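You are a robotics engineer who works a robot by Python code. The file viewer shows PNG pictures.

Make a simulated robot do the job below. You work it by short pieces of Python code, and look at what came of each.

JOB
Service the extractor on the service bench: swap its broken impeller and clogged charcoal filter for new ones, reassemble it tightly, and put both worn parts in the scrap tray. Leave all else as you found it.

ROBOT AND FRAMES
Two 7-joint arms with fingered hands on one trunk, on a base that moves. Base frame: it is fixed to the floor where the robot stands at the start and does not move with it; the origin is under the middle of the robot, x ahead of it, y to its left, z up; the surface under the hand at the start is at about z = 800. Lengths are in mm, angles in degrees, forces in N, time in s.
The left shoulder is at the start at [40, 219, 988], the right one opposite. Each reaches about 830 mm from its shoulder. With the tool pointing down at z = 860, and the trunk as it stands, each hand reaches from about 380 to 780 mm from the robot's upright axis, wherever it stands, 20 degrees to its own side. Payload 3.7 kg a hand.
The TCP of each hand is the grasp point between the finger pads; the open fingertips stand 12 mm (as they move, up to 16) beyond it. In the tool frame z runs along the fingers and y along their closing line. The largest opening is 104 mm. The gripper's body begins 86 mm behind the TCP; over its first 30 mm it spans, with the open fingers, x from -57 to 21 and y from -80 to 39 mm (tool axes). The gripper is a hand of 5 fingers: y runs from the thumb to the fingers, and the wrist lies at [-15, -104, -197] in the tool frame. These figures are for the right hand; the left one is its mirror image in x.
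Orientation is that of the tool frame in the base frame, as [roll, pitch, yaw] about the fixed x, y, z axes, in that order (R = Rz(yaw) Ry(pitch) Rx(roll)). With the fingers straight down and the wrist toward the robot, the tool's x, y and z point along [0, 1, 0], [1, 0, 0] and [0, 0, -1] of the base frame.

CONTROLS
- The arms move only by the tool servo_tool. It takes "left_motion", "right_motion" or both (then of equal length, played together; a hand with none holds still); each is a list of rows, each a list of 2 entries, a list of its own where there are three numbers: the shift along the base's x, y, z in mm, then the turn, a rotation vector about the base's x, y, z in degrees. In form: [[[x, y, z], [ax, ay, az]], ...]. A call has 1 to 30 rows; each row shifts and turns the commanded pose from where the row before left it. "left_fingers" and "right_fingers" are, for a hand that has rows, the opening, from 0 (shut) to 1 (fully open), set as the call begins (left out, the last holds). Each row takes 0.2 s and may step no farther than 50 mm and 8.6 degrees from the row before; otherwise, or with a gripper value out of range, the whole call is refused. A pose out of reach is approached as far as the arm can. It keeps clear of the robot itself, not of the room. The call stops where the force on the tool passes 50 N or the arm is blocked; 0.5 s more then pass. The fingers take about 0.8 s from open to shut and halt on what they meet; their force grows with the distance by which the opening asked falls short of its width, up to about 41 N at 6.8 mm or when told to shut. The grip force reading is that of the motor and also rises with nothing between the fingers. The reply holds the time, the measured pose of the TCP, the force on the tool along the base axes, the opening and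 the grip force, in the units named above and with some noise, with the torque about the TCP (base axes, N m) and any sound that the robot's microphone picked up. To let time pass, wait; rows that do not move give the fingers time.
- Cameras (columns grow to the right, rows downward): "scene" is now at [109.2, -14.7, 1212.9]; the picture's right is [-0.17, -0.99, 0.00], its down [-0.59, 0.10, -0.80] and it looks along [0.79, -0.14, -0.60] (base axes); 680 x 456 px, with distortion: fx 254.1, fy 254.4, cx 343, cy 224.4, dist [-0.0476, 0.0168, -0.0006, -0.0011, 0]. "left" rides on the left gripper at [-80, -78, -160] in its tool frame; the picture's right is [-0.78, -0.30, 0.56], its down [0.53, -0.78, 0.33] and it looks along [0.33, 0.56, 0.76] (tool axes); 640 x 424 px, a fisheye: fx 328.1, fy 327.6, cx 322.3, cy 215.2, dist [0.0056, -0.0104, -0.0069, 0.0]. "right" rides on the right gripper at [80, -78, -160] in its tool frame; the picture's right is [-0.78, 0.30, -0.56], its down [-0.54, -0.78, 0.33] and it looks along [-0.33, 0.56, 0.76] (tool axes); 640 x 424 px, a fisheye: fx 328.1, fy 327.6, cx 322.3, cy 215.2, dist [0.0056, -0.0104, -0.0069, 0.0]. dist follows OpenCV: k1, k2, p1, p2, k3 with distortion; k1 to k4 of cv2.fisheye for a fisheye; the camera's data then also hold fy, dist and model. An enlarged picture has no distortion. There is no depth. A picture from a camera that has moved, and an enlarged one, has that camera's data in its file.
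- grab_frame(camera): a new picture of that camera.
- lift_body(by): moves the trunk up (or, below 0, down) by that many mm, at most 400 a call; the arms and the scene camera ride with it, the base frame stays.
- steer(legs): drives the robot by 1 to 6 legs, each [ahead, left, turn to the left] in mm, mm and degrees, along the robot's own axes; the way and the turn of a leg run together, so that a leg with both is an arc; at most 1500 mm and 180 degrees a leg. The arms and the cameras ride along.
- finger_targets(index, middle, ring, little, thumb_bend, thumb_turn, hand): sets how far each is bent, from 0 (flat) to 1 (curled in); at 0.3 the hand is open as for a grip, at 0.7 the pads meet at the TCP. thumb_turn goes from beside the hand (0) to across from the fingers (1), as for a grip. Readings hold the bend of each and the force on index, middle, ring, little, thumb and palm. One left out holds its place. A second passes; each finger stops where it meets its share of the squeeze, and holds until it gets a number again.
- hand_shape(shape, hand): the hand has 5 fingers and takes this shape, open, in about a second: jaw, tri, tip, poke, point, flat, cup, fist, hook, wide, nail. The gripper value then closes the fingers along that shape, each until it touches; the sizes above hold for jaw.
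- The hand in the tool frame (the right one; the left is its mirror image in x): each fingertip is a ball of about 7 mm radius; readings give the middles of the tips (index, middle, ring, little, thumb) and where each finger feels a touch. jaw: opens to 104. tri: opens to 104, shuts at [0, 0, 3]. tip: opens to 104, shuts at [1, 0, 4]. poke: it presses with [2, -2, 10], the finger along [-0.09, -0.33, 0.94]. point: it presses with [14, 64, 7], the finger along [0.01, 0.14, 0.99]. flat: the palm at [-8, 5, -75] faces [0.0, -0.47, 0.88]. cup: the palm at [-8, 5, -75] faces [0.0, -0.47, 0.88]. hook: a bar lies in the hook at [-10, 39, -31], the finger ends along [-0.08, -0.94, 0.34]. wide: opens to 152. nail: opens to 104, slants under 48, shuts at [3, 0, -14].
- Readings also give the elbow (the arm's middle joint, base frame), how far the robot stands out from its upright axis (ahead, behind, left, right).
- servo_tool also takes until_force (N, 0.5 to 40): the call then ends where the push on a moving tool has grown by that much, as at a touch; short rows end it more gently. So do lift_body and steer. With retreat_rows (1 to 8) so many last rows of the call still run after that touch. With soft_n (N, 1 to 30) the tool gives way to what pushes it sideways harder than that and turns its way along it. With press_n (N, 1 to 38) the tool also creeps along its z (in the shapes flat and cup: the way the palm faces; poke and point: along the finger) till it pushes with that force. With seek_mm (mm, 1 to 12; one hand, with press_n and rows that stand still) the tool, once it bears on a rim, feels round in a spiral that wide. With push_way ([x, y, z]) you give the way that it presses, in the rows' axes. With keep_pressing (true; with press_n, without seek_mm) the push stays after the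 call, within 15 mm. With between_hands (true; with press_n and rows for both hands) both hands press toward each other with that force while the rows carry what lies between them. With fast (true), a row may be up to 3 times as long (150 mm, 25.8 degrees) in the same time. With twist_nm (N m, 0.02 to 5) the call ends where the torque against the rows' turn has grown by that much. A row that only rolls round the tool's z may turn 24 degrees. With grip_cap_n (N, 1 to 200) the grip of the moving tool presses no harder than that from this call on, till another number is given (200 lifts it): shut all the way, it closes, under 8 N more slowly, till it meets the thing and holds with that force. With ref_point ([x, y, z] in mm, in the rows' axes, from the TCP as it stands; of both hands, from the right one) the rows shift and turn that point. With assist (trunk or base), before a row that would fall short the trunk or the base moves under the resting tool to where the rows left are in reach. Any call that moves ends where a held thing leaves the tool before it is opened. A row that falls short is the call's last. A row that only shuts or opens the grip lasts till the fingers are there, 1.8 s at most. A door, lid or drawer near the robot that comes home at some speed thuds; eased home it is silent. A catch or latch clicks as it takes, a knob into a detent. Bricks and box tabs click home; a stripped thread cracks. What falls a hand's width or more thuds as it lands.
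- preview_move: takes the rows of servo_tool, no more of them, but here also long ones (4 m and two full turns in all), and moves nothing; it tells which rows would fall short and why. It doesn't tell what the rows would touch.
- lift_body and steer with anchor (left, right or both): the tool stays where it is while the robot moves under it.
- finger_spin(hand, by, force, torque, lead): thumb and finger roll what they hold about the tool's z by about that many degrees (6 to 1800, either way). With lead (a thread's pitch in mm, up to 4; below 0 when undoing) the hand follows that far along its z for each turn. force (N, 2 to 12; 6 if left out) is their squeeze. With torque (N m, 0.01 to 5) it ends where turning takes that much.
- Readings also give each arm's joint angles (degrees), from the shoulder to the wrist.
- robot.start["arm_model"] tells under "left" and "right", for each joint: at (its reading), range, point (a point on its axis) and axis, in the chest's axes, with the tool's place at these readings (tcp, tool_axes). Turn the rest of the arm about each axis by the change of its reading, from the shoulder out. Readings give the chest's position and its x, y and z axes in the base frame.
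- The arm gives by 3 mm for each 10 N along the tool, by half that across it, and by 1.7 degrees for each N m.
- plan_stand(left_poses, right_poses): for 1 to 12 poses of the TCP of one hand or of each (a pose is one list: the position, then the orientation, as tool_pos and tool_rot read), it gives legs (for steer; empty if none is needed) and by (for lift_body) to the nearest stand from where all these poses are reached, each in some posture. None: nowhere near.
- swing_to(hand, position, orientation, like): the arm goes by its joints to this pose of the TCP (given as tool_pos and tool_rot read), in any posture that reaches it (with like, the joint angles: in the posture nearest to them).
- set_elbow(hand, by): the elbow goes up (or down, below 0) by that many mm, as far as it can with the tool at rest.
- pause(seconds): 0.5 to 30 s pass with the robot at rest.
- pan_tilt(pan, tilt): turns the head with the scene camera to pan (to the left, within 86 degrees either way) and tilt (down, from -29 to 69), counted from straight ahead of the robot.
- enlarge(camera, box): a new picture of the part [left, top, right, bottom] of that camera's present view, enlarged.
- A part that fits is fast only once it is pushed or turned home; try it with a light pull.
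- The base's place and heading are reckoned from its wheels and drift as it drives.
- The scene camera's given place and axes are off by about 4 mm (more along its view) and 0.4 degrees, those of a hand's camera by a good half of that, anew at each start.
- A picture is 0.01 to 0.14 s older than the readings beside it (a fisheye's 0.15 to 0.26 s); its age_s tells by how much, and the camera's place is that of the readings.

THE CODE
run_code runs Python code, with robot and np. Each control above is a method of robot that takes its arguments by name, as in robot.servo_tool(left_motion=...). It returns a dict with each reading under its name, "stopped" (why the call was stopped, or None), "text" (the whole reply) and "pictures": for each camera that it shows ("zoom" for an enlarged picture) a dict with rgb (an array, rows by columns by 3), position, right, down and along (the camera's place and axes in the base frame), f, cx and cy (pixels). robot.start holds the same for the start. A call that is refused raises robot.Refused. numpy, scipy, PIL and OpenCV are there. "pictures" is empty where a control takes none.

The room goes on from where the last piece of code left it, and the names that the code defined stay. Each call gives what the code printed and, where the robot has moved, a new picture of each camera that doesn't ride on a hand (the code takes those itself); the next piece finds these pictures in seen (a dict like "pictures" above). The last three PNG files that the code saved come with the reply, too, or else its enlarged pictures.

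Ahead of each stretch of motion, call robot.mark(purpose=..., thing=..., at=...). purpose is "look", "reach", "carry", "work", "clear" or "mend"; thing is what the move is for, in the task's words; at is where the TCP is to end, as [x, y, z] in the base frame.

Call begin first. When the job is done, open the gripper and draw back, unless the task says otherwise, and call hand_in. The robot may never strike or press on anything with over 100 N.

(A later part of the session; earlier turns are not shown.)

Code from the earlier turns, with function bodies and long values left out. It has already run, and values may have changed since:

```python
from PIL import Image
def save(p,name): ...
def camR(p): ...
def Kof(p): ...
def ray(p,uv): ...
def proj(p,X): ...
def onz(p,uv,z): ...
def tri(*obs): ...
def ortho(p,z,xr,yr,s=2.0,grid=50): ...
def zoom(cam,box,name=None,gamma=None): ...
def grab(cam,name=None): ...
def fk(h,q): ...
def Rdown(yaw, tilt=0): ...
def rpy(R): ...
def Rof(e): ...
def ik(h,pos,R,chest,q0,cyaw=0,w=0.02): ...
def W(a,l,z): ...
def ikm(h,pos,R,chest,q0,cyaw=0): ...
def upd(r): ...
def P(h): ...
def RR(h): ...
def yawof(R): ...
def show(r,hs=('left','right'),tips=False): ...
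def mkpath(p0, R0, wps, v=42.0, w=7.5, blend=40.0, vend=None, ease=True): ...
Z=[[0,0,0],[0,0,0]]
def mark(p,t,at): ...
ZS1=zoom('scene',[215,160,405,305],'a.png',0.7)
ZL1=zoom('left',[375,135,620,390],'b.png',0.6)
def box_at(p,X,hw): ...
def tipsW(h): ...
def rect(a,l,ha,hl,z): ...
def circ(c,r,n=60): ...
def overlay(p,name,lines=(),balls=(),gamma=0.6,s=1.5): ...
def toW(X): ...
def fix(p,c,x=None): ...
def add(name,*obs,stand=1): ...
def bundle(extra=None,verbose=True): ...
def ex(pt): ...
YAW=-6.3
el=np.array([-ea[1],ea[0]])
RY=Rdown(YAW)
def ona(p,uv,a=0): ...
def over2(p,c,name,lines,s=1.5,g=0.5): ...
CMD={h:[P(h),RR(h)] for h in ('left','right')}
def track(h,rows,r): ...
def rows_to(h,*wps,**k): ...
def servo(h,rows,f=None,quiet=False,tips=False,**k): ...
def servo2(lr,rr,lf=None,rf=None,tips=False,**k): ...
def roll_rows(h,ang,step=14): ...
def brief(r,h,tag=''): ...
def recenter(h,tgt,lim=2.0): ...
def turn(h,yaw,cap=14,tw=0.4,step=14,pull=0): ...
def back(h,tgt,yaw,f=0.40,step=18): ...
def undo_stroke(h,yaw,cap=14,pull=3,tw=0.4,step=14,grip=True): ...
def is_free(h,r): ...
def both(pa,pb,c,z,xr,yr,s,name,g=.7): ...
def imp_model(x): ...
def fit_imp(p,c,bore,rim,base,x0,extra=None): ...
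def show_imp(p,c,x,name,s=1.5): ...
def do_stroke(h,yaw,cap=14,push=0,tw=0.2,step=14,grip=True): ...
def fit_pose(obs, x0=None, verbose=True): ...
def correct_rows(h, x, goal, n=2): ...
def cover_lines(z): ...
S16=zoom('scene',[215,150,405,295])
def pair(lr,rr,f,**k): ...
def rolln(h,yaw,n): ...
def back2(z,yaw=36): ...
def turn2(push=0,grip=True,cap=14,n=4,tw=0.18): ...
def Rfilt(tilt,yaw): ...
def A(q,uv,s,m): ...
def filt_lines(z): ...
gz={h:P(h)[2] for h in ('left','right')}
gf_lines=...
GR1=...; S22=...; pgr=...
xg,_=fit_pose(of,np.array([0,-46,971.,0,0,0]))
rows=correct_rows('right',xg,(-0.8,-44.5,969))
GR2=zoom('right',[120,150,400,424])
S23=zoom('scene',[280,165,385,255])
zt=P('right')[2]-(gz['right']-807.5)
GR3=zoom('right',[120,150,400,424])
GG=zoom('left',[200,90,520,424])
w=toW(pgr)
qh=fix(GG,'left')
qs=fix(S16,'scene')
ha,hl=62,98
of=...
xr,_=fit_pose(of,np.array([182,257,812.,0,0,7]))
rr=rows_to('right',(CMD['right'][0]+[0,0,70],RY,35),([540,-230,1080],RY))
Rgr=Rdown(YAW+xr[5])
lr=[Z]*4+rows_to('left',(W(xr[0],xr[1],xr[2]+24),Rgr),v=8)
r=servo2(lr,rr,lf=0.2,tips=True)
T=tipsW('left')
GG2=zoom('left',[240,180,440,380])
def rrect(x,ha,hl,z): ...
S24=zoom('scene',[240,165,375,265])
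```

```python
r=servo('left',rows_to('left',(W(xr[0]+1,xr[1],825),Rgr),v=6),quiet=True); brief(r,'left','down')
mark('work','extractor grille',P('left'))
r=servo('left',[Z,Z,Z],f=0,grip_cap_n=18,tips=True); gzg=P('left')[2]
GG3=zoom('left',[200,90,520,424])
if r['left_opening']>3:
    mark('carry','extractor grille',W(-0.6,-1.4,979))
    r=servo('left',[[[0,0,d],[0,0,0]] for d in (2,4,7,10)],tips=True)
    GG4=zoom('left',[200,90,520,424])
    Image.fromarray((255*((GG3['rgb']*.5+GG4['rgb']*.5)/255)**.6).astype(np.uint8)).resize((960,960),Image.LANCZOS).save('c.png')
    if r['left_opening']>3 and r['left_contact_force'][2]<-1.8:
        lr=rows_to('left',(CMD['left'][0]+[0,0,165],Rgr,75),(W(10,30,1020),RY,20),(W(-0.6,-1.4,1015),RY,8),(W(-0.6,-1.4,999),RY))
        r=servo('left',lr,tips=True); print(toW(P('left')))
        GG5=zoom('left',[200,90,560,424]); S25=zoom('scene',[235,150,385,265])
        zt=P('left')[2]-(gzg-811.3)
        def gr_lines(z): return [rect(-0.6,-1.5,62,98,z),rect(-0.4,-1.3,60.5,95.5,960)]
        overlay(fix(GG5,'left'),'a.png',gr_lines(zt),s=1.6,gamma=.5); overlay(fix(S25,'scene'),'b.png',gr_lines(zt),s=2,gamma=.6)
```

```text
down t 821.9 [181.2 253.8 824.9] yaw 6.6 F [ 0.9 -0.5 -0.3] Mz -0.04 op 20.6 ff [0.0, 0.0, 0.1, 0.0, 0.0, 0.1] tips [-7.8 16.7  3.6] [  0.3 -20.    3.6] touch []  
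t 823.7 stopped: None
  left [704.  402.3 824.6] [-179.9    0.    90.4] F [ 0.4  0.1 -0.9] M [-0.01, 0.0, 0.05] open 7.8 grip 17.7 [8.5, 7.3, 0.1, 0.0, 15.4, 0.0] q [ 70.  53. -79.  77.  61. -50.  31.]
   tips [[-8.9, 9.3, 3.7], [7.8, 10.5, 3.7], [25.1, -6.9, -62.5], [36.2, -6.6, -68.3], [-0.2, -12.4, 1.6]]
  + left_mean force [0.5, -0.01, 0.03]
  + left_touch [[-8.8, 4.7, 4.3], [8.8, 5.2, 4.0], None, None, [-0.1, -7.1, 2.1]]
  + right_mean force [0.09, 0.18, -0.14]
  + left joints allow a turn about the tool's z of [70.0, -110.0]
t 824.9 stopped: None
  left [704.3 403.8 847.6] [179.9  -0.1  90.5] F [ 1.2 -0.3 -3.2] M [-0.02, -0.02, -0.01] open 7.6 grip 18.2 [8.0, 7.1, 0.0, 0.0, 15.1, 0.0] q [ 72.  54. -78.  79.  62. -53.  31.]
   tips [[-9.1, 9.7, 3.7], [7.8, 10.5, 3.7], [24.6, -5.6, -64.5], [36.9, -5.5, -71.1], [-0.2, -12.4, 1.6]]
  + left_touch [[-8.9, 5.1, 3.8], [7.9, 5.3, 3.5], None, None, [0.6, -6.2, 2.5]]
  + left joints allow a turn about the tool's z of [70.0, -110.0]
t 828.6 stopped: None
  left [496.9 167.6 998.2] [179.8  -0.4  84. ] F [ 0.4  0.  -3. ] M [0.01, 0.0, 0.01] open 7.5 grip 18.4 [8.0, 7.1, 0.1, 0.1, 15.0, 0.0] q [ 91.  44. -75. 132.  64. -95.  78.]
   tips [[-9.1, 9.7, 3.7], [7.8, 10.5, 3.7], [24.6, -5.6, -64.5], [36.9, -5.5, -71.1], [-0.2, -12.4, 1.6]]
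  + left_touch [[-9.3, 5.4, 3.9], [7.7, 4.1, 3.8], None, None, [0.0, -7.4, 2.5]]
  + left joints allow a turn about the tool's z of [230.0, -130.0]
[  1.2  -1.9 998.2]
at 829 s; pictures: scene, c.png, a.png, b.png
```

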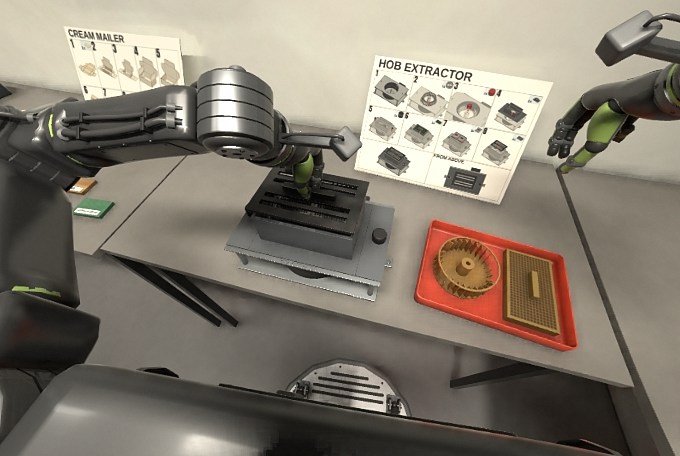

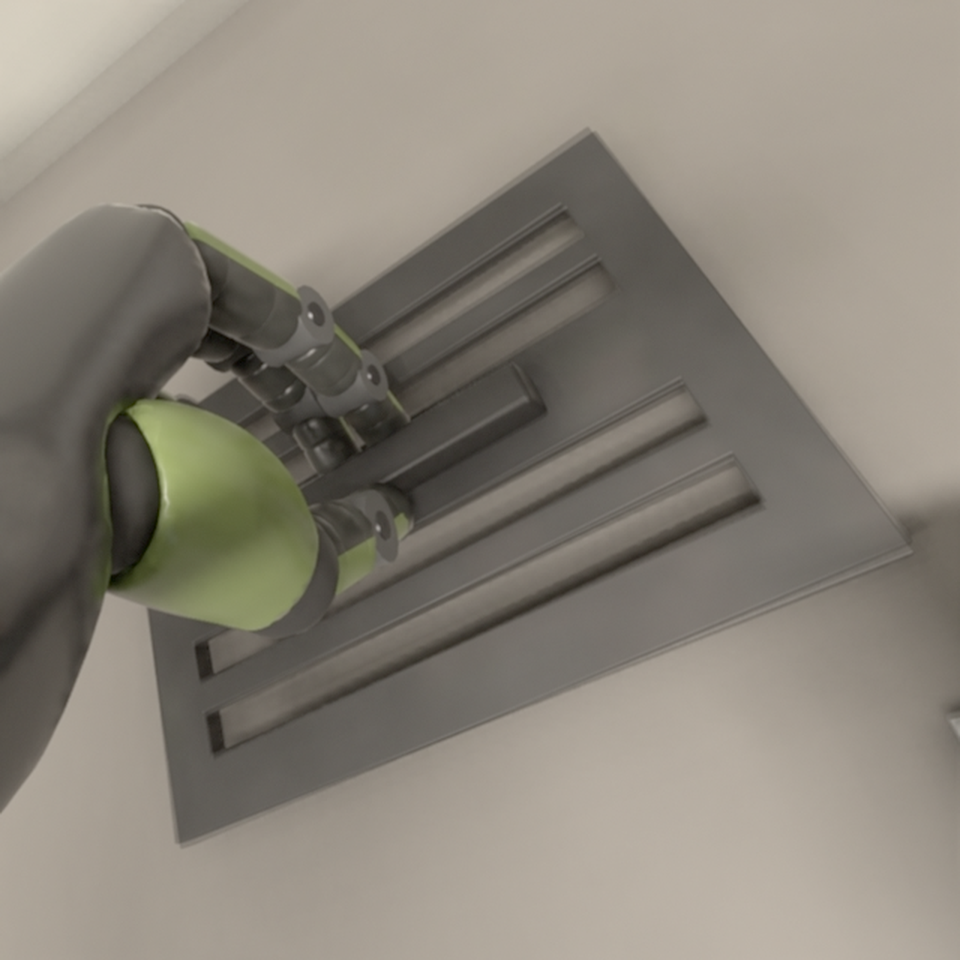

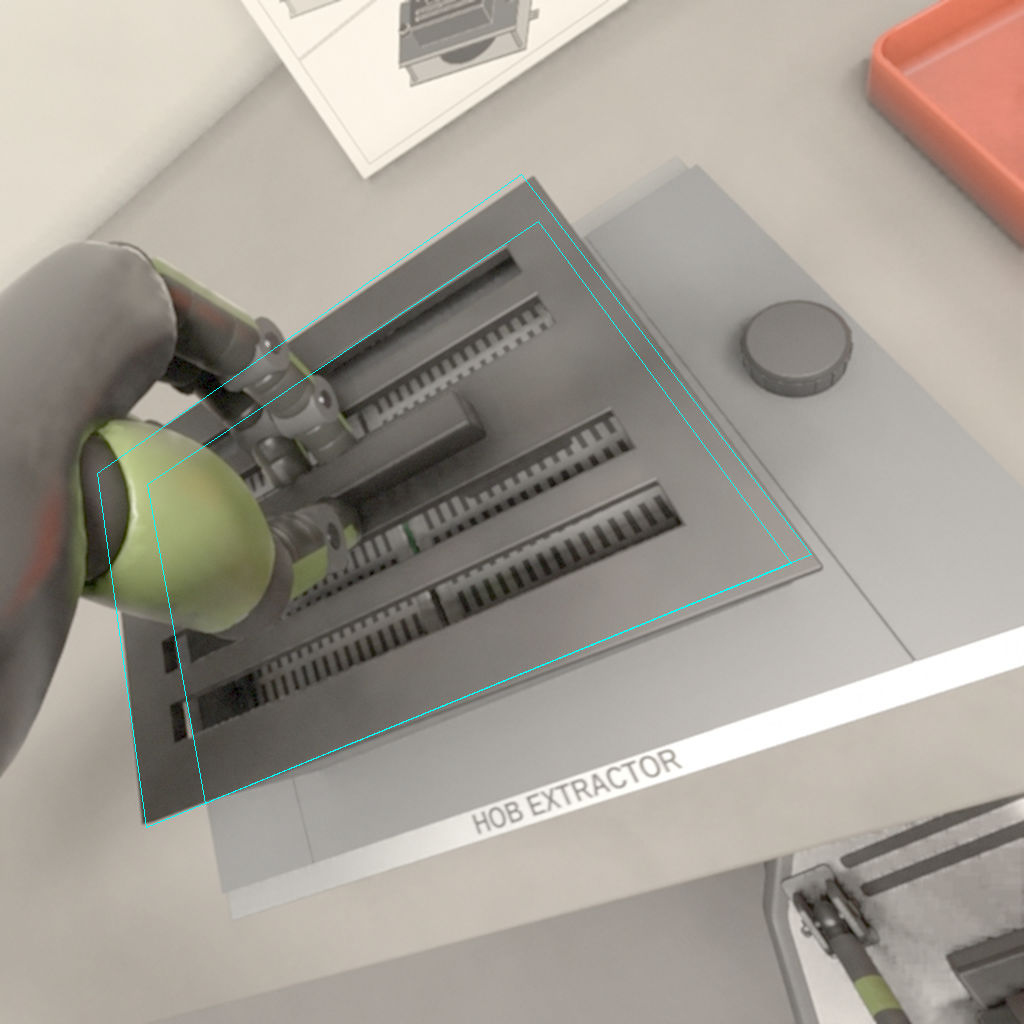

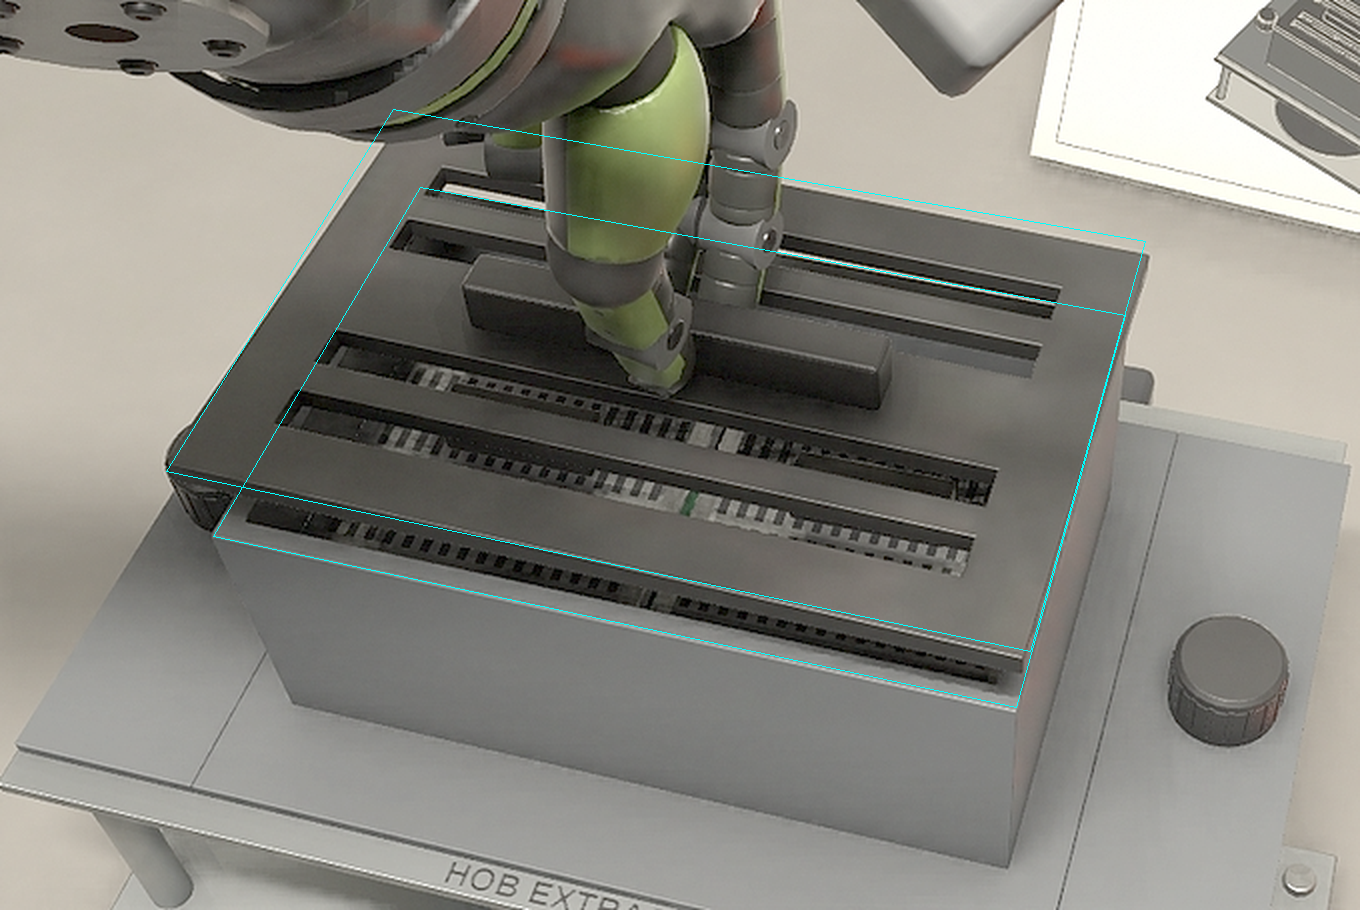

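```python
qs=fix(S25,'scene'); qh=fix(GG5,'left'); ha,hl=62.3,97.8
of=[A(qh,(534,176),1.6,(ha,-hl,0)),A(qh,(821,567),1.6,(-ha,-hl,0)),A(qh,(144,826),1.6,(-ha,hl,0)),A(qs,(1149,255),2,(ha,-hl,0)),A(qs,(1021,660),2,(-ha,-hl,0)),A(qs,(165,463),2,(-ha,hl,0))]
xq,_=fit_pose(of,np.array([0,0,985.,0,0,0]))
print('deck in hand cam',[toW(onz(qh,np.array(uv)/1.6,884.5)) for uv in [(679,157),(232,919)]], 'rim NR scene',toW(onz(qs,np.array((1017,711))/2,960)))
q1=fix(ZS1,'scene'); qL=fix(ZL1,'left')
o0=[A(q1,(148,176.5),1,(-ha,hl,0)),A(q1,(519,85.5),1,(ha,-hl,0)),A(q1,(234.5,35),1,(ha,hl,0)),A(q1,(475,245),1,(-ha,-hl,0)),A(qL,(111,474),1,(-ha,hl,0)),A(qL,(426,50),1,(ha,-hl,0)),A(qL,(26,234),1,(ha,hl,0))]
x0g,_=fit_pose(o0,np.array([0,0,966.,0,0,0]))
```

```text
pose [-1.48, -2.58, 984.75, -0.03, 1.28, -1.14] res [-0.5, 0.5, -0.1, 0.6, -0.5, -0.3, 0.4, -0.1, 0.9, -0.1, 0.3, 0.4]
deck in hand cam [array([  98.6, -160.3,  884.5]), array([-99. , 159.5, 884.5])] rim NR scene [-61.8 -97.2 960. ]
pose [0.42, -0.16, 965.3, -0.29, 0.29, 0.02] res [0.0, -0.1, 0.5, 0.2, -0.3, 0.3, 0.4, -0.0, -0.1, -0.6, 0.3, 0.0, -0.9, 0.8]
at 829 s; pictures: none, as the robot has not moved
```

```python
import inspect
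print(xq, P('left'), toW(P('left')))
print(correct_rows('left',xq,(-0.5,-1.5,982)))
```

```text
[ -1.5  -2.6 984.8  -0.    1.3  -1.1] [496.9 167.6 998.2] [  1.2  -1.9 998.2]
[[[0.39097212025626504, 0.519741232298216, -1.3480085891097247], [-0.055272631568285845, -0.6387636268872807, 0.5720887445812304]], [[0.39097212025626504, 0.519741232298216, -1.3480085891097247], [-0.055272631568285845, -0.6387636268872807, 0.5720887445812304]]]
at 829 s; pictures: none, as the robot has not moved
```

```python
mark('carry','extractor grille',W(1.5,-0.8,979))
r=servo('left', correct_rows('left',xq,(-0.5,-1.5,982))+[[[0,0,-2],[0,0,0]]]*10, until_force=4.5, quiet=True)
brief(r,'left','down')
pz=fix(zoom('scene',[235,150,385,265]),'scene')
overlay(pz,'ov1.png',gr_lines(965.5))
zoom('scene',[235,150,385,265],'z1.png',0.6)
pl=grab('left')
```

```text
down t 831.1 [  0.4  -0.9 986.9] yaw 1.4 F [ 0.  -0.1 -2.4] Mz -0.02 op 7.4 ff [8.6, 7.5, 0.0, 0.1, 16.0, 0.0] tips [-10.    9.8   4.8] [ -0.2 -12.4   1.6] touch [[-8.1, 4.9, 3.7], [9.6, 4.6, 2.4], [-0.1, -7.3, 1.8]] stopped in row 10 (left hand): the force on the tool changed by as much as was asked; the commanded pose now lies on the row's line, as far along as the tool got
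at 831 s; pictures: scene, ov1.png, z1.png
```

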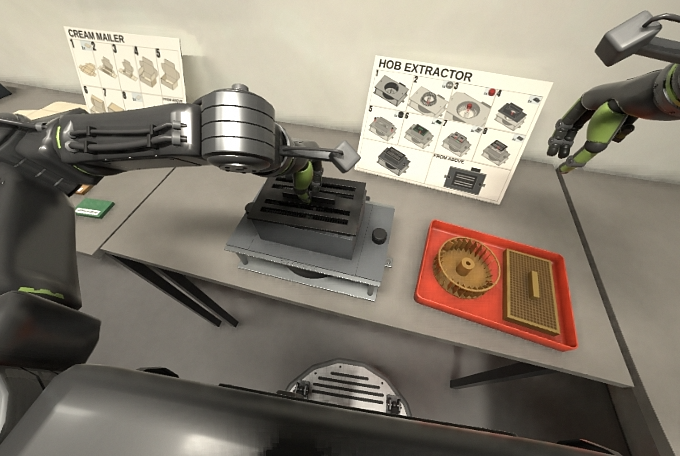

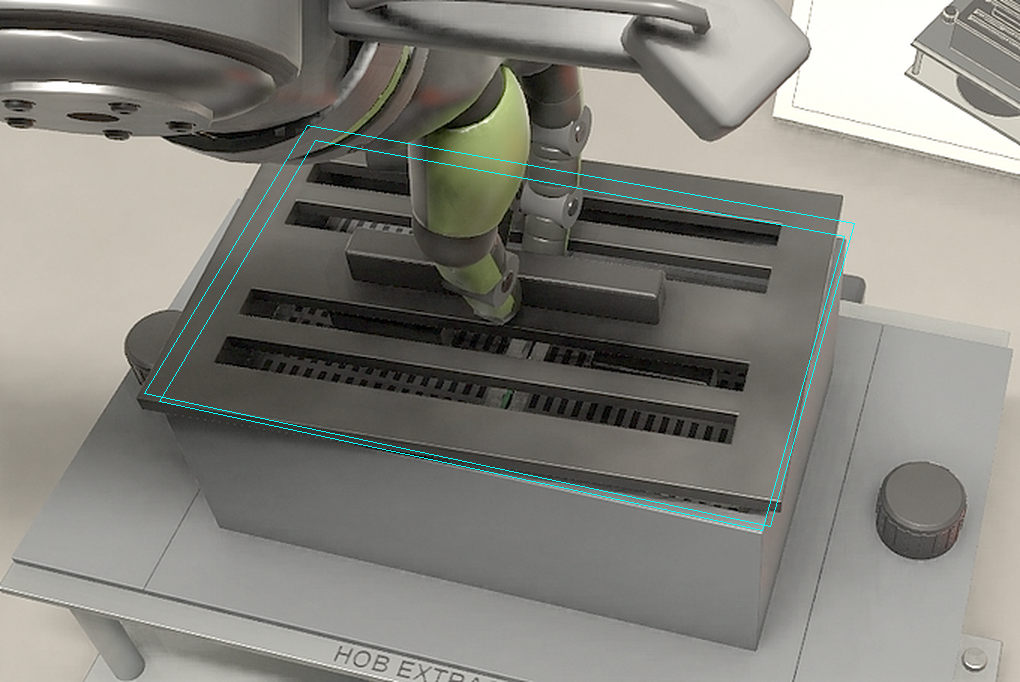

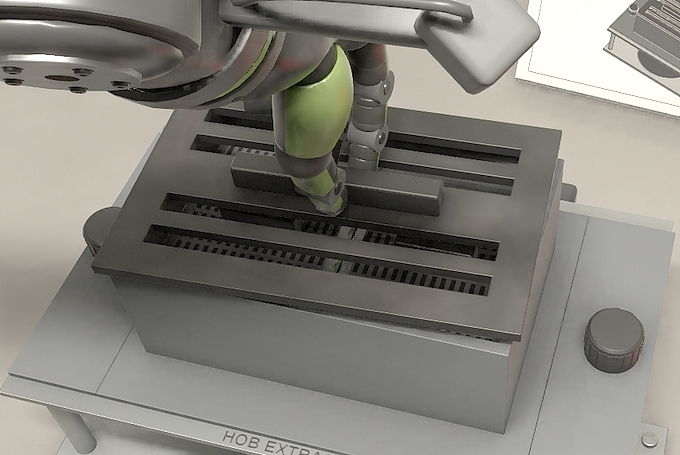

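```python
z1=zoom('scene',[240,165,380,259],'z1.png',0.55)
Image.fromarray((255*(pl['rgb']/255.)**0.6).astype(np.uint8)).resize((1280,848),Image.LANCZOS).save('l.png')
pr=grab('right')
Image.fromarray((255*(pr['rgb']/255.)**0.6).astype(np.uint8)).resize((1280,848),Image.LANCZOS).save('r.png')
print({k:v for k,v in r.items() if k.startswith('left') and k!='pictures'})
```

```text
{'left_tool_pos': [496.2, 168.6, 986.9], 'left_tool_rot': [178.6, -0.5, 85.1], 'left_contact_force': [0.0, -0.1, -2.4], 'left_moment': [-0.01, -0.03, -0.02], 'left_opening': 7.4, 'left_finger_force': 18.1, 'left_shape': 'tri', 'left_bend': [0.68, 0.69, 1.0, 1.0, 0.66, 1.0], 'left_finger forces': [8.6, 7.5, 0.0, 0.1, 16.0, 0.0], 'left_fingertips': [[-10.0, 9.8, 4.8], [9.7, 8.9, 2.9], [24.6, -4.3, -64.3], [36.9, -5.5, -71.1], [-0.2, -12.4, 1.6]], 'left_touch': [[-8.1, 4.9, 3.7], [9.6, 4.6, 2.4], None, None, [-0.1, -7.3, 1.8]], 'left_joint angles': [89.5, 44.6, -76.2, 134.0, 60.7, -95.1, 79.9], 'left_elbow': [369.1, 480.8, 1126.8], "left joints allow a turn about the tool's z of": [240.0, -130.0]}
at 831 s; pictures: z1.png, l.png, r.png
```

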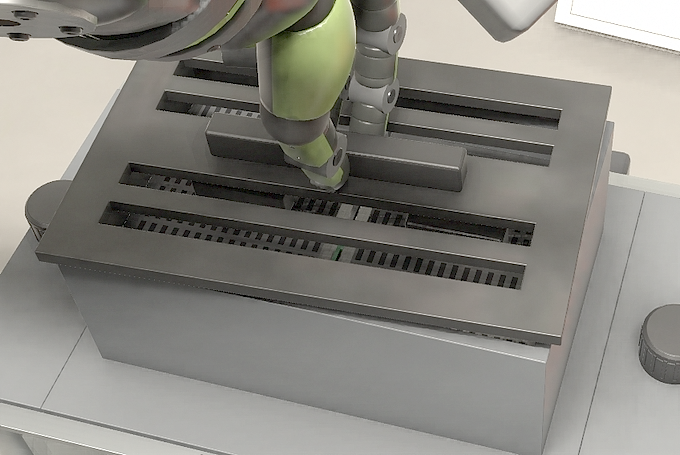

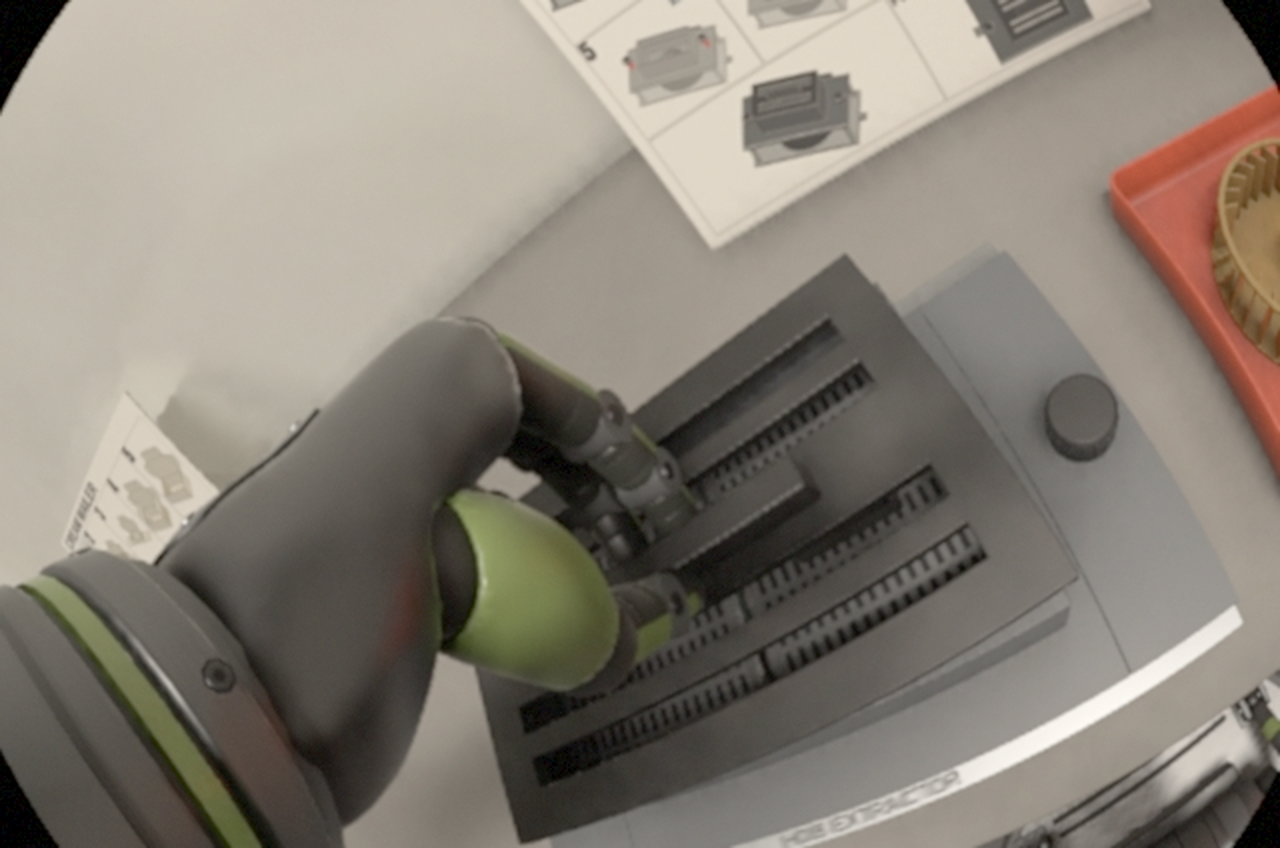

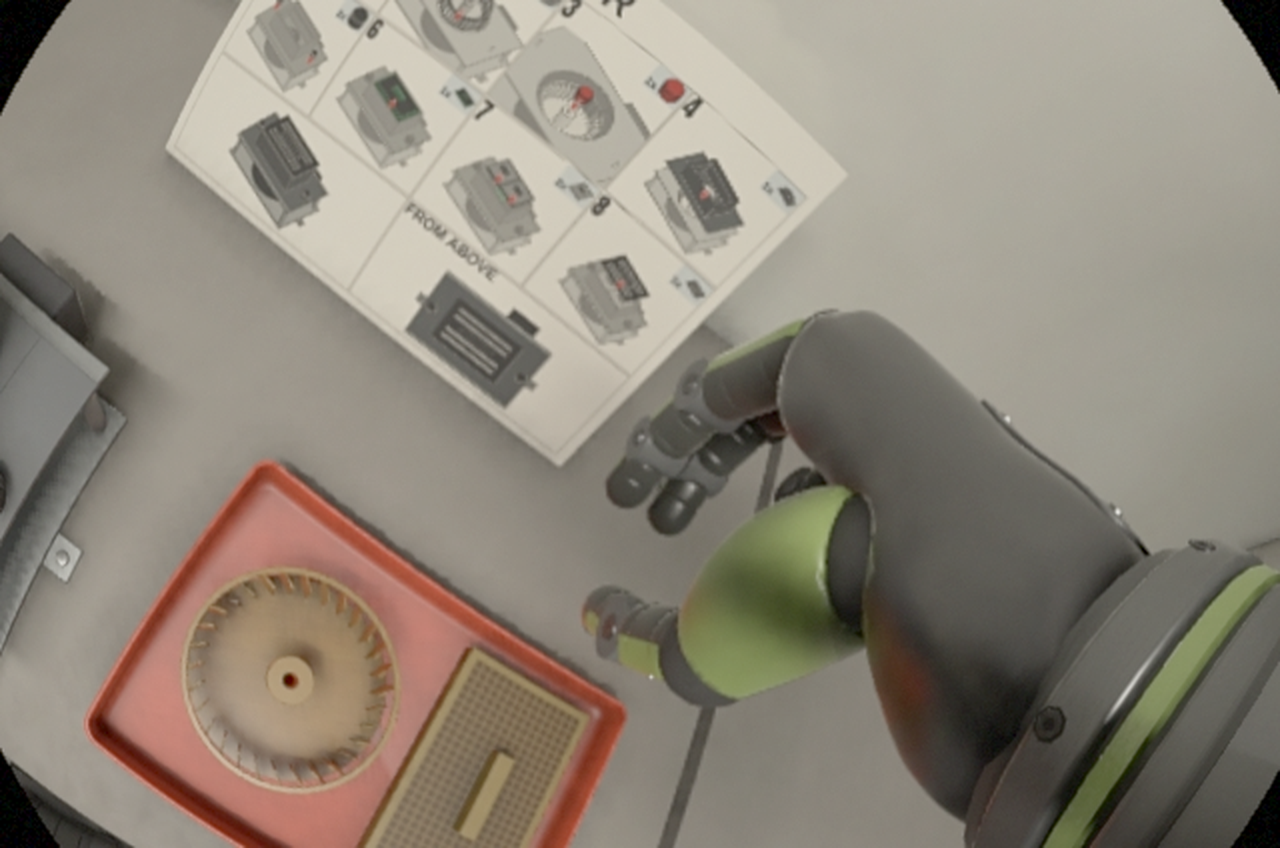

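```python
q1=fix(z1,'scene'); q2=fix(pl,'left')
ha,hl=62,98
obs=[A(q1,(36,253),1,(-ha,hl,0)),A(q1,(561,336),1,(-ha,-hl,0)),A(q1,(611,86),1,(ha,-hl,0)),A(q1,(136,59),1,(ha,hl,0)),
     A(q2,(846,255),2,(ha,-hl,0)),A(q2,(1077,578),2,(-ha,-hl,0)),A(q2,(521,842),2,(-ha,hl,0))]
x2,place=fit_pose(obs,np.array([0,0,973,0,0,0.]))
x2s,_=fit_pose(obs[:4],np.array([0,0,973,0,0,0.]))
# box rim corners
print('rim front-right', toW(onz(q1,(548,363),960)), toW(onz(q1,(548,363),957)), 'front-left', toW(onz(q1,(58,268),960)))
print('left cam rim FR', toW(onz(q2,np.array((1066,596))/2,960)))
overlay(q1,'ov1.png',[rect(-0.4,-1.3,60.5,95.5,960),np.array([place(x2,m) for m in [(-ha,hl,0),(-ha,-hl,0),(ha,-hl,0),(ha,hl,0),(-ha,hl,0)]])],gamma=0.5,s=2)
```

```text
pose [-2.86, 1.53, 970.2, -2.64, 3.57, 4.13] res [-2.2, 3.0, -0.3, -3.9, -2.4, 1.2, 7.3, -5.5, -0.6, 3.1, -0.1, -0.8, 1.8, 4.1]
pose [-6.06, 0.16, 972.35, -1.73, 4.46, 5.32] res [-3.5, 4.6, 2.0, -3.4, -2.7, 2.5, 4.3, -3.9]
rim front-right [-62.  -97.9 960. ] [-60.2 -97.5 957. ] front-left [-66.3  89.7 960. ]
left cam rim FR [-58.7 -97.1 960. ]
at 831 s; pictures: ov1.png
```

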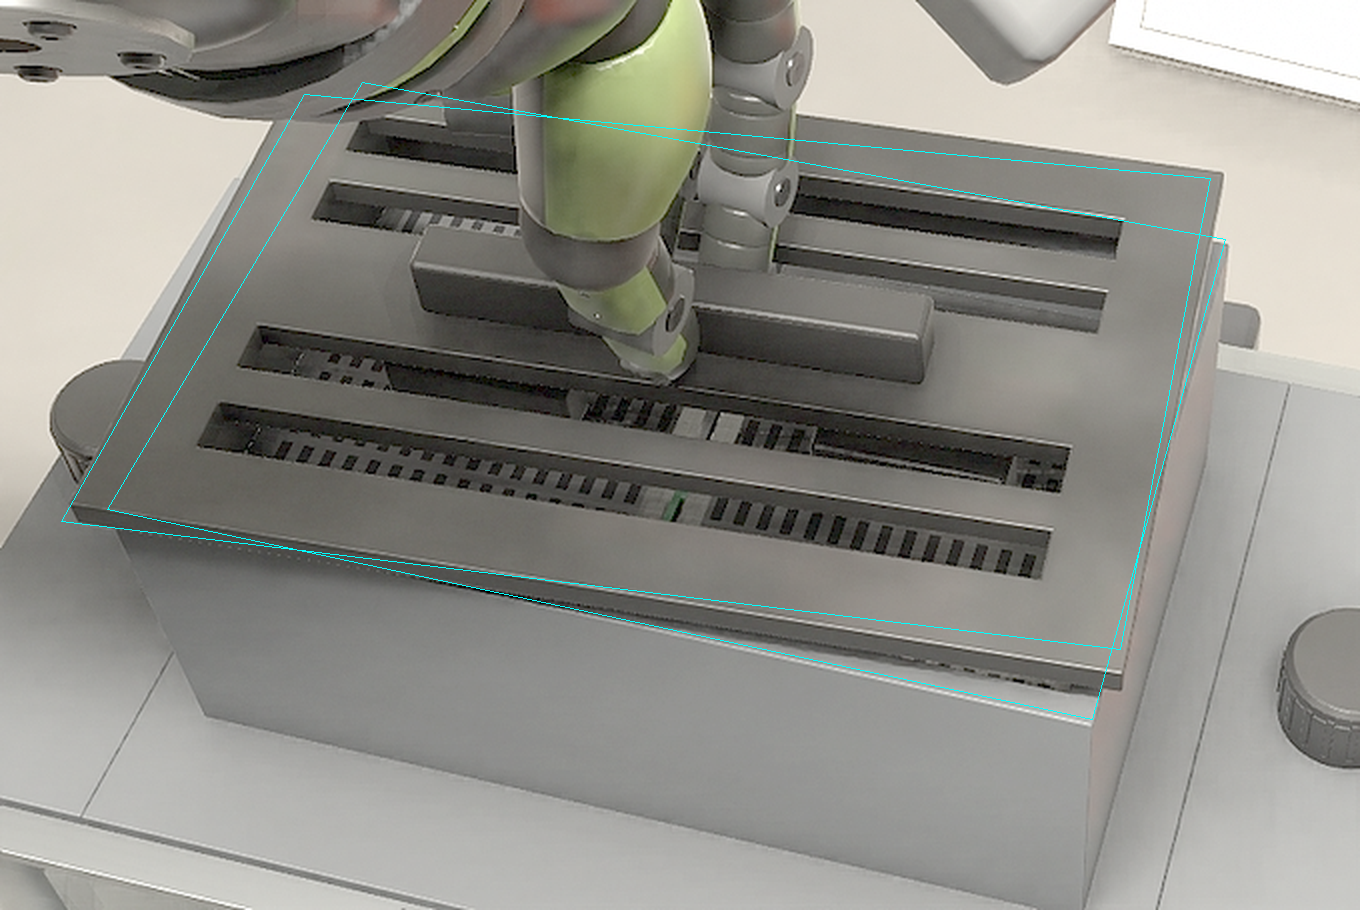

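```python
zl=zoom('left',[220,110,620,424],'zl.png',0.6)
zl2=zoom('left',[400,110,600,330],'zl2.png',0.6)
print(zl['rgb'].shape, zl2['rgb'].shape)
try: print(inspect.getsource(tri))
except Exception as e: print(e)
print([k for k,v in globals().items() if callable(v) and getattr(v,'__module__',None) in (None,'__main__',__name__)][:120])
```

```text
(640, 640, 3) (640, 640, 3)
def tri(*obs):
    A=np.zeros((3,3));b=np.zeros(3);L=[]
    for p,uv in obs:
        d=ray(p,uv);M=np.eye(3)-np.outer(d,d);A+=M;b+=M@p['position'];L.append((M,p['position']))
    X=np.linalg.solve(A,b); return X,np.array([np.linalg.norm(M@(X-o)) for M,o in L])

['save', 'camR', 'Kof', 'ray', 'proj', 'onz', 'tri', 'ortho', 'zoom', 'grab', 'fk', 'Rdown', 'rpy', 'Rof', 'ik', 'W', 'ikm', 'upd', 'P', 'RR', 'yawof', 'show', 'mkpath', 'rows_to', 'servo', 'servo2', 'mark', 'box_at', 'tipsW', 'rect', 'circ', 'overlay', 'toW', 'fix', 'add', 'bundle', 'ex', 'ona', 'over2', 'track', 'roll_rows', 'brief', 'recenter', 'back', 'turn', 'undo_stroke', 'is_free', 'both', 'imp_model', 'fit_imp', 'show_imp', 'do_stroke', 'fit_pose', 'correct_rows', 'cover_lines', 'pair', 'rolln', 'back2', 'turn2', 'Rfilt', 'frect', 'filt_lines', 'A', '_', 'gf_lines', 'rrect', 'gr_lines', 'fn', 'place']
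at 831 s; pictures: zl.png, zl2.png
```

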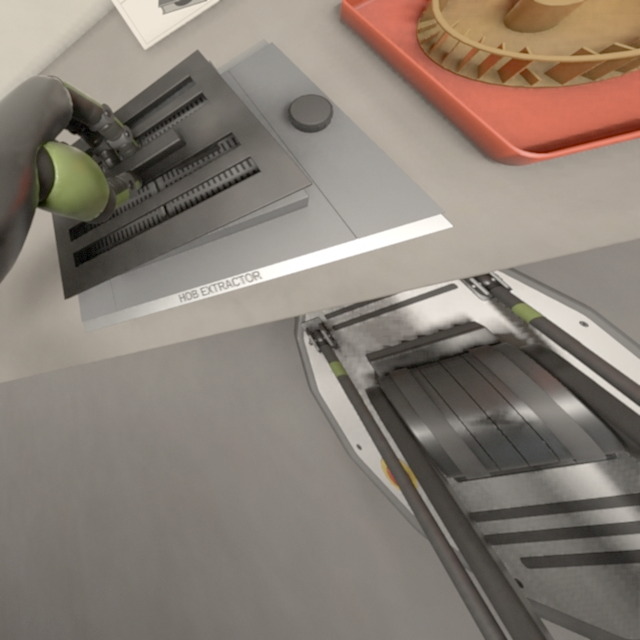

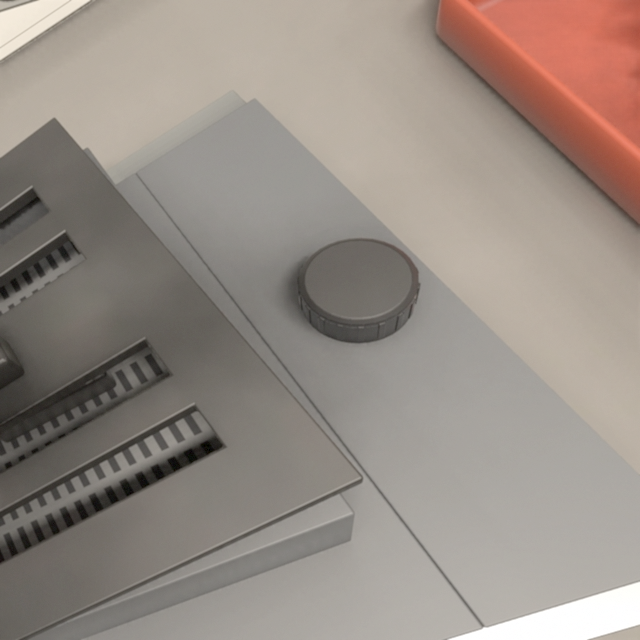

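```python
q3=fix(zl2,'left'); q4=fix(zl,'left')
def T(*o):
    X,e=tri(*[(q,np.array(uv,float)) for q,uv in o]); return toW(X),np.round(e,1)
FR=T((q1,(561,336.5)),(q3,(361,478))); BR=T((q1,(611.5,86)),(q3,(54,119))); FL=T((q1,(36,252.5)),(q2,(260.5,421)))
print('FR',FR,'BR',BR,'FL',FL)
print('FL2',T((q1,(36,252.5)),(q4,(65,298))))
print('rimFR',T((q1,(546,362)),(q3,(353,513))),'rimBR',T((q1,(614,121)),(q3,(88,148))))
# slot corners
print('slot1 front right',T((q1,(521,289)),(q3,(225,447))),'slot1 front left',T((q1,(98,222)),(q2,(271.5,392.5))))
print('slot4 back right',T((q1,(562,109)),(q3,(33,185))))
for n,a,b in (('front',FR,FL),('right',FR,BR)):
    d=b[0]-a[0]; print(n,d,np.linalg.norm(d))
```

```text
FR (array([ -56.9, -101.3,  970.7]), array([0.3, 0.3])) BR (array([ 69.5, -93.9, 969.7]), array([0.2, 0.2])) FL (array([-67.6,  94.9, 970.1]), array([0.5, 0.5]))
FL2 (array([-67.8,  94.8, 970.3]), array([0.4, 0.4]))
rimFR (array([-61.2, -97.1, 959. ]), array([0.1, 0.1])) rimBR (array([ 59.8, -97.6, 959.8]), array([0.2, 0.2]))
slot1 front right (array([-40.9, -82.8, 971.2]), array([0.1, 0.1])) slot1 front left (array([-48.9,  78.7, 969.7]), array([0.2, 0.2]))
slot4 back right (array([ 51.8, -77.5, 969.9]), array([0.6, 0.6]))
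front [-10.7 196.2  -0.6] 196.4968518853646
right [126.4   7.4  -1. ] 126.57541030356796
at 831 s; pictures: none, as the robot has not moved
```

```python
xg=np.array([0.95,0.5,970.0,0,0,3.45])
mark('work','extractor grille',W(-1.3,-3,980))
rows=correct_rows('left',xg,(-0.7,-1.8,971.0),n=2)
print(rows)
r=servo('left', rows+[[[0,0,-1.5],[0,0,0]]]*7, until_force=5, quiet=True)
brief(r,'left','down')
z1=zoom('scene',[240,165,380,259]); q1=fix(z1,'scene')
overlay(q1,'ov1.png',[rect(-0.7,-1.8,63.2,98.2,965.3)],gamma=0.5,s=1.6)
zl2=zoom('left',[400,110,600,330],'zl2.png',0.6); pl=grab('left')
Image.fromarray((255*(pl['rgb']/255.)**0.6).astype(np.uint8)).resize((1280,848),Image.LANCZOS).save('l.png')
```

```text
[[[-0.9868375950146628, -1.0288157113643592, 0.5], [-0.0, -0.0, -1.7250000000000003]], [[-0.9868375950146628, -1.0288157113643592, 0.5], [-0.0, -0.0, -1.7250000000000003]]]
down t 833.4 [ -0.7  -3.1 982.7] yaw -2.1 F [ 1.6 -0.6 -2.7] Mz 0.02 op 7.5 ff [9.0, 7.7, 0.0, 0.1, 15.4, 0.0] tips [-10.    9.8   4.8] [ -0.2 -12.4   1.6] touch [[-9.1, 5.9, 4.5], [10.2, 4.5, 3.3], [0.4, -7.5, 3.2]] stopped in row 9 (left hand): the force on the tool changed by as much as was asked; the commanded pose now lies on the row's line, as far along as the tool got
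at 833 s; pictures: scene, ov1.png, zl2.png, l.png
```

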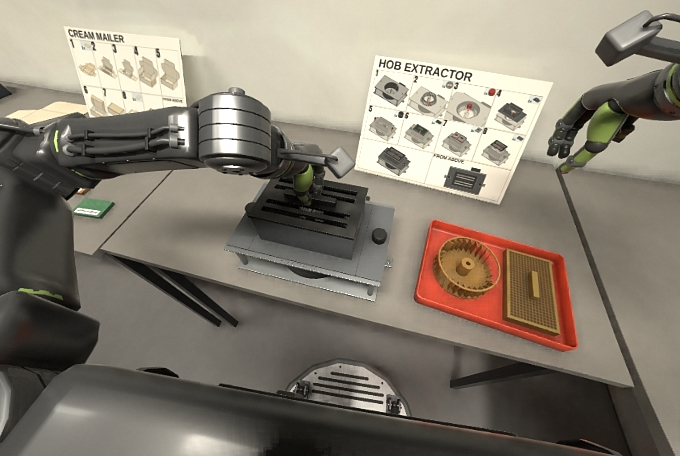

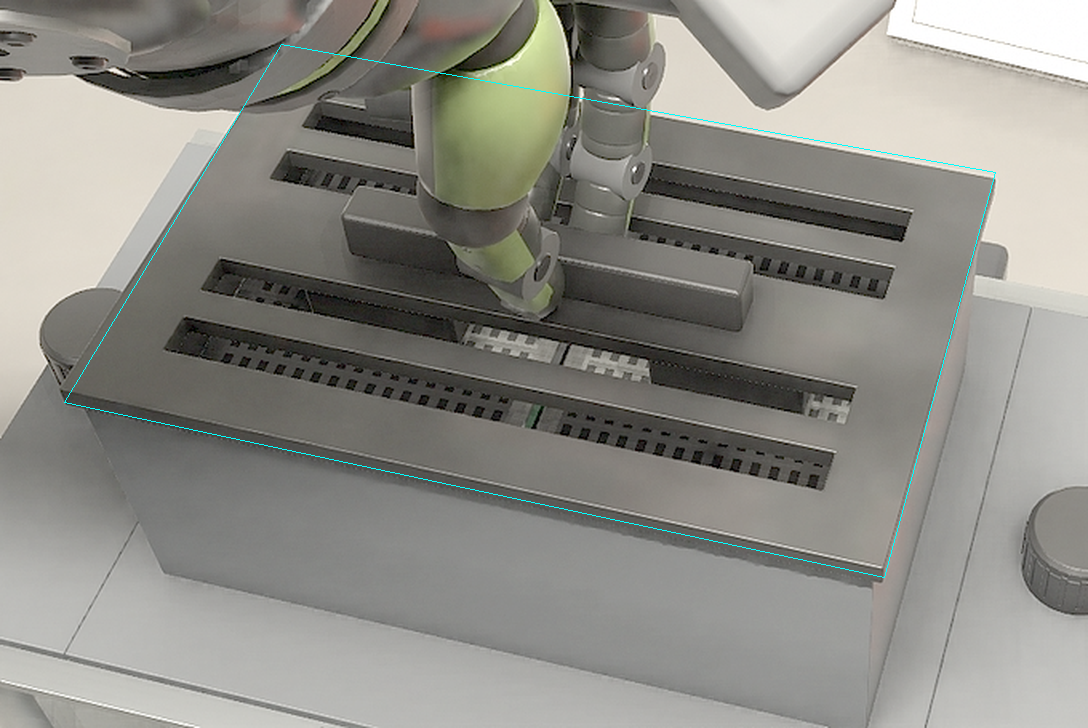

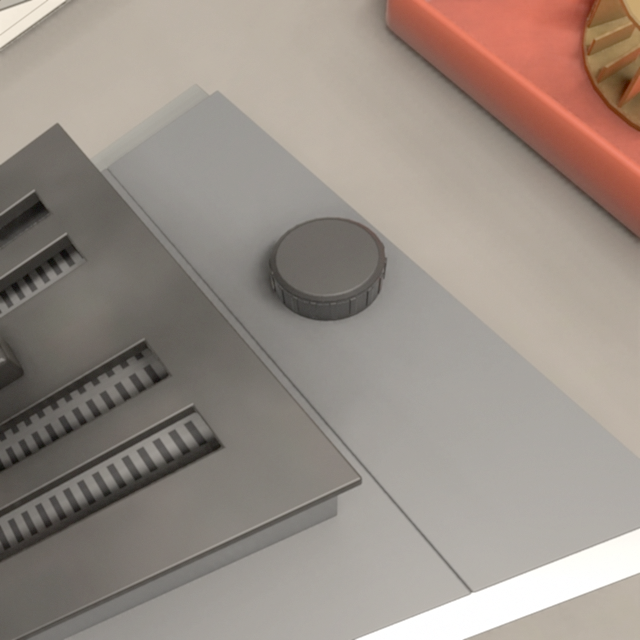

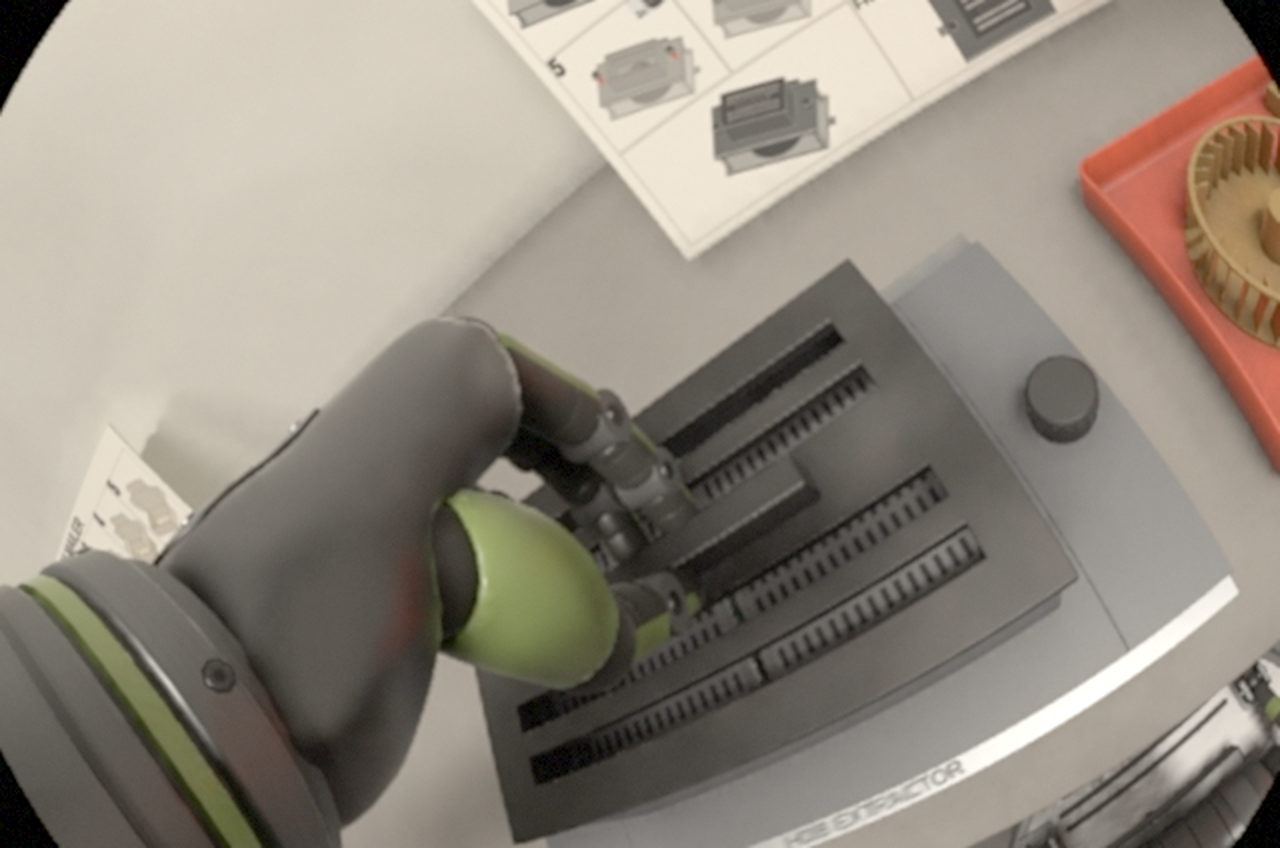

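```python
q3=fix(zl2,'left'); q2=fix(pl,'left')
s=1.6
FR=T((q1,(883/s,568/s)),(q3,(360,479))); BR=T((q1,(995/s,178/s)),(q3,(57,124))); FL=T((q1,(62/s,391/s)),(q2,(515/2,842/2)))
print('FR',FR,'BR',BR,'FL',FL)
```

```text
FR (array([ -65.7, -100.2,  971.8]), array([0.4, 0.4])) BR (array([  57.4, -100.7,  968.8]), array([0.2, 0.2])) FL (array([-63.7,  95.6, 969.9]), array([0.3, 0.3]))
at 833 s; pictures: none, as the robot has not moved
```

```python
ha,hl=63.2,98.2
obs=[A(q1,(883,568),s,(-ha,-hl,0)),A(q1,(995,178),s,(ha,-hl,0)),A(q1,(62,391),s,(-ha,hl,0)),
     A(q1,(824,490),s,(-46,-80.8,0)),A(q1,(164,350),s,(-46,80.8,0)),A(q1,(912,210),s,(46,-80.8,0)),
     A(q3,(360,479),1,(-ha,-hl,0)),A(q3,(57,124),1,(ha,-hl,0)),A(q2,(515,842),2,(-ha,hl,0)),
     A(q3,(224,447),1,(-46,-80.8,0)),A(q3,(35,190),1,(46,-80.8,0)),A(q2,(539,782),2,(-46,80.8,0))]
x3,place=fit_pose(obs,np.array([0,0,968,0,0,0.]))
for m in [(-ha,hl,0),(-ha,-hl,0),(ha,-hl,0),(ha,hl,0)]: print(toW(place(x3,m)))
print(r['left_tool_rot'], r['left_moment'], q1['position'], q3['position'], toW(q3['position']), toW(q1['position']))
a=zoom('scene',[320,205,390,265],'za.png',0.5); b=zoom('scene',[235,185,305,245],'zb.png',0.5)
```

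```text
pose [-1.23, -2.52, 967.09, -0.58, 2.67, -0.56] res [0.3, -0.0, 1.2, 0.0, -0.4, -0.1, 0.5, 0.2, -0.3, 0.4, 1.5, 0.4, -1.0, 0.2, -0.0, -0.2, 0.4, -0.2, -0.9, 0.1, -0.0, 0.2, -0.5, 1.3]
[-63.4  96.3 969. ]
[ -65.3 -100.1  971.1]
[  61.  -101.3  965.2]
[ 62.8  95.  963.1]
[178.7, -0.1, 81.6] [0.01, 0.0, 0.02] [ 190.1   61.7 1325.4] [ 404.1   96.5 1141. ] [ -83.3  -82.7 1141. ] [-292.2 -140.7 1325.4]
at 833 s; pictures: za.png, zb.png
```

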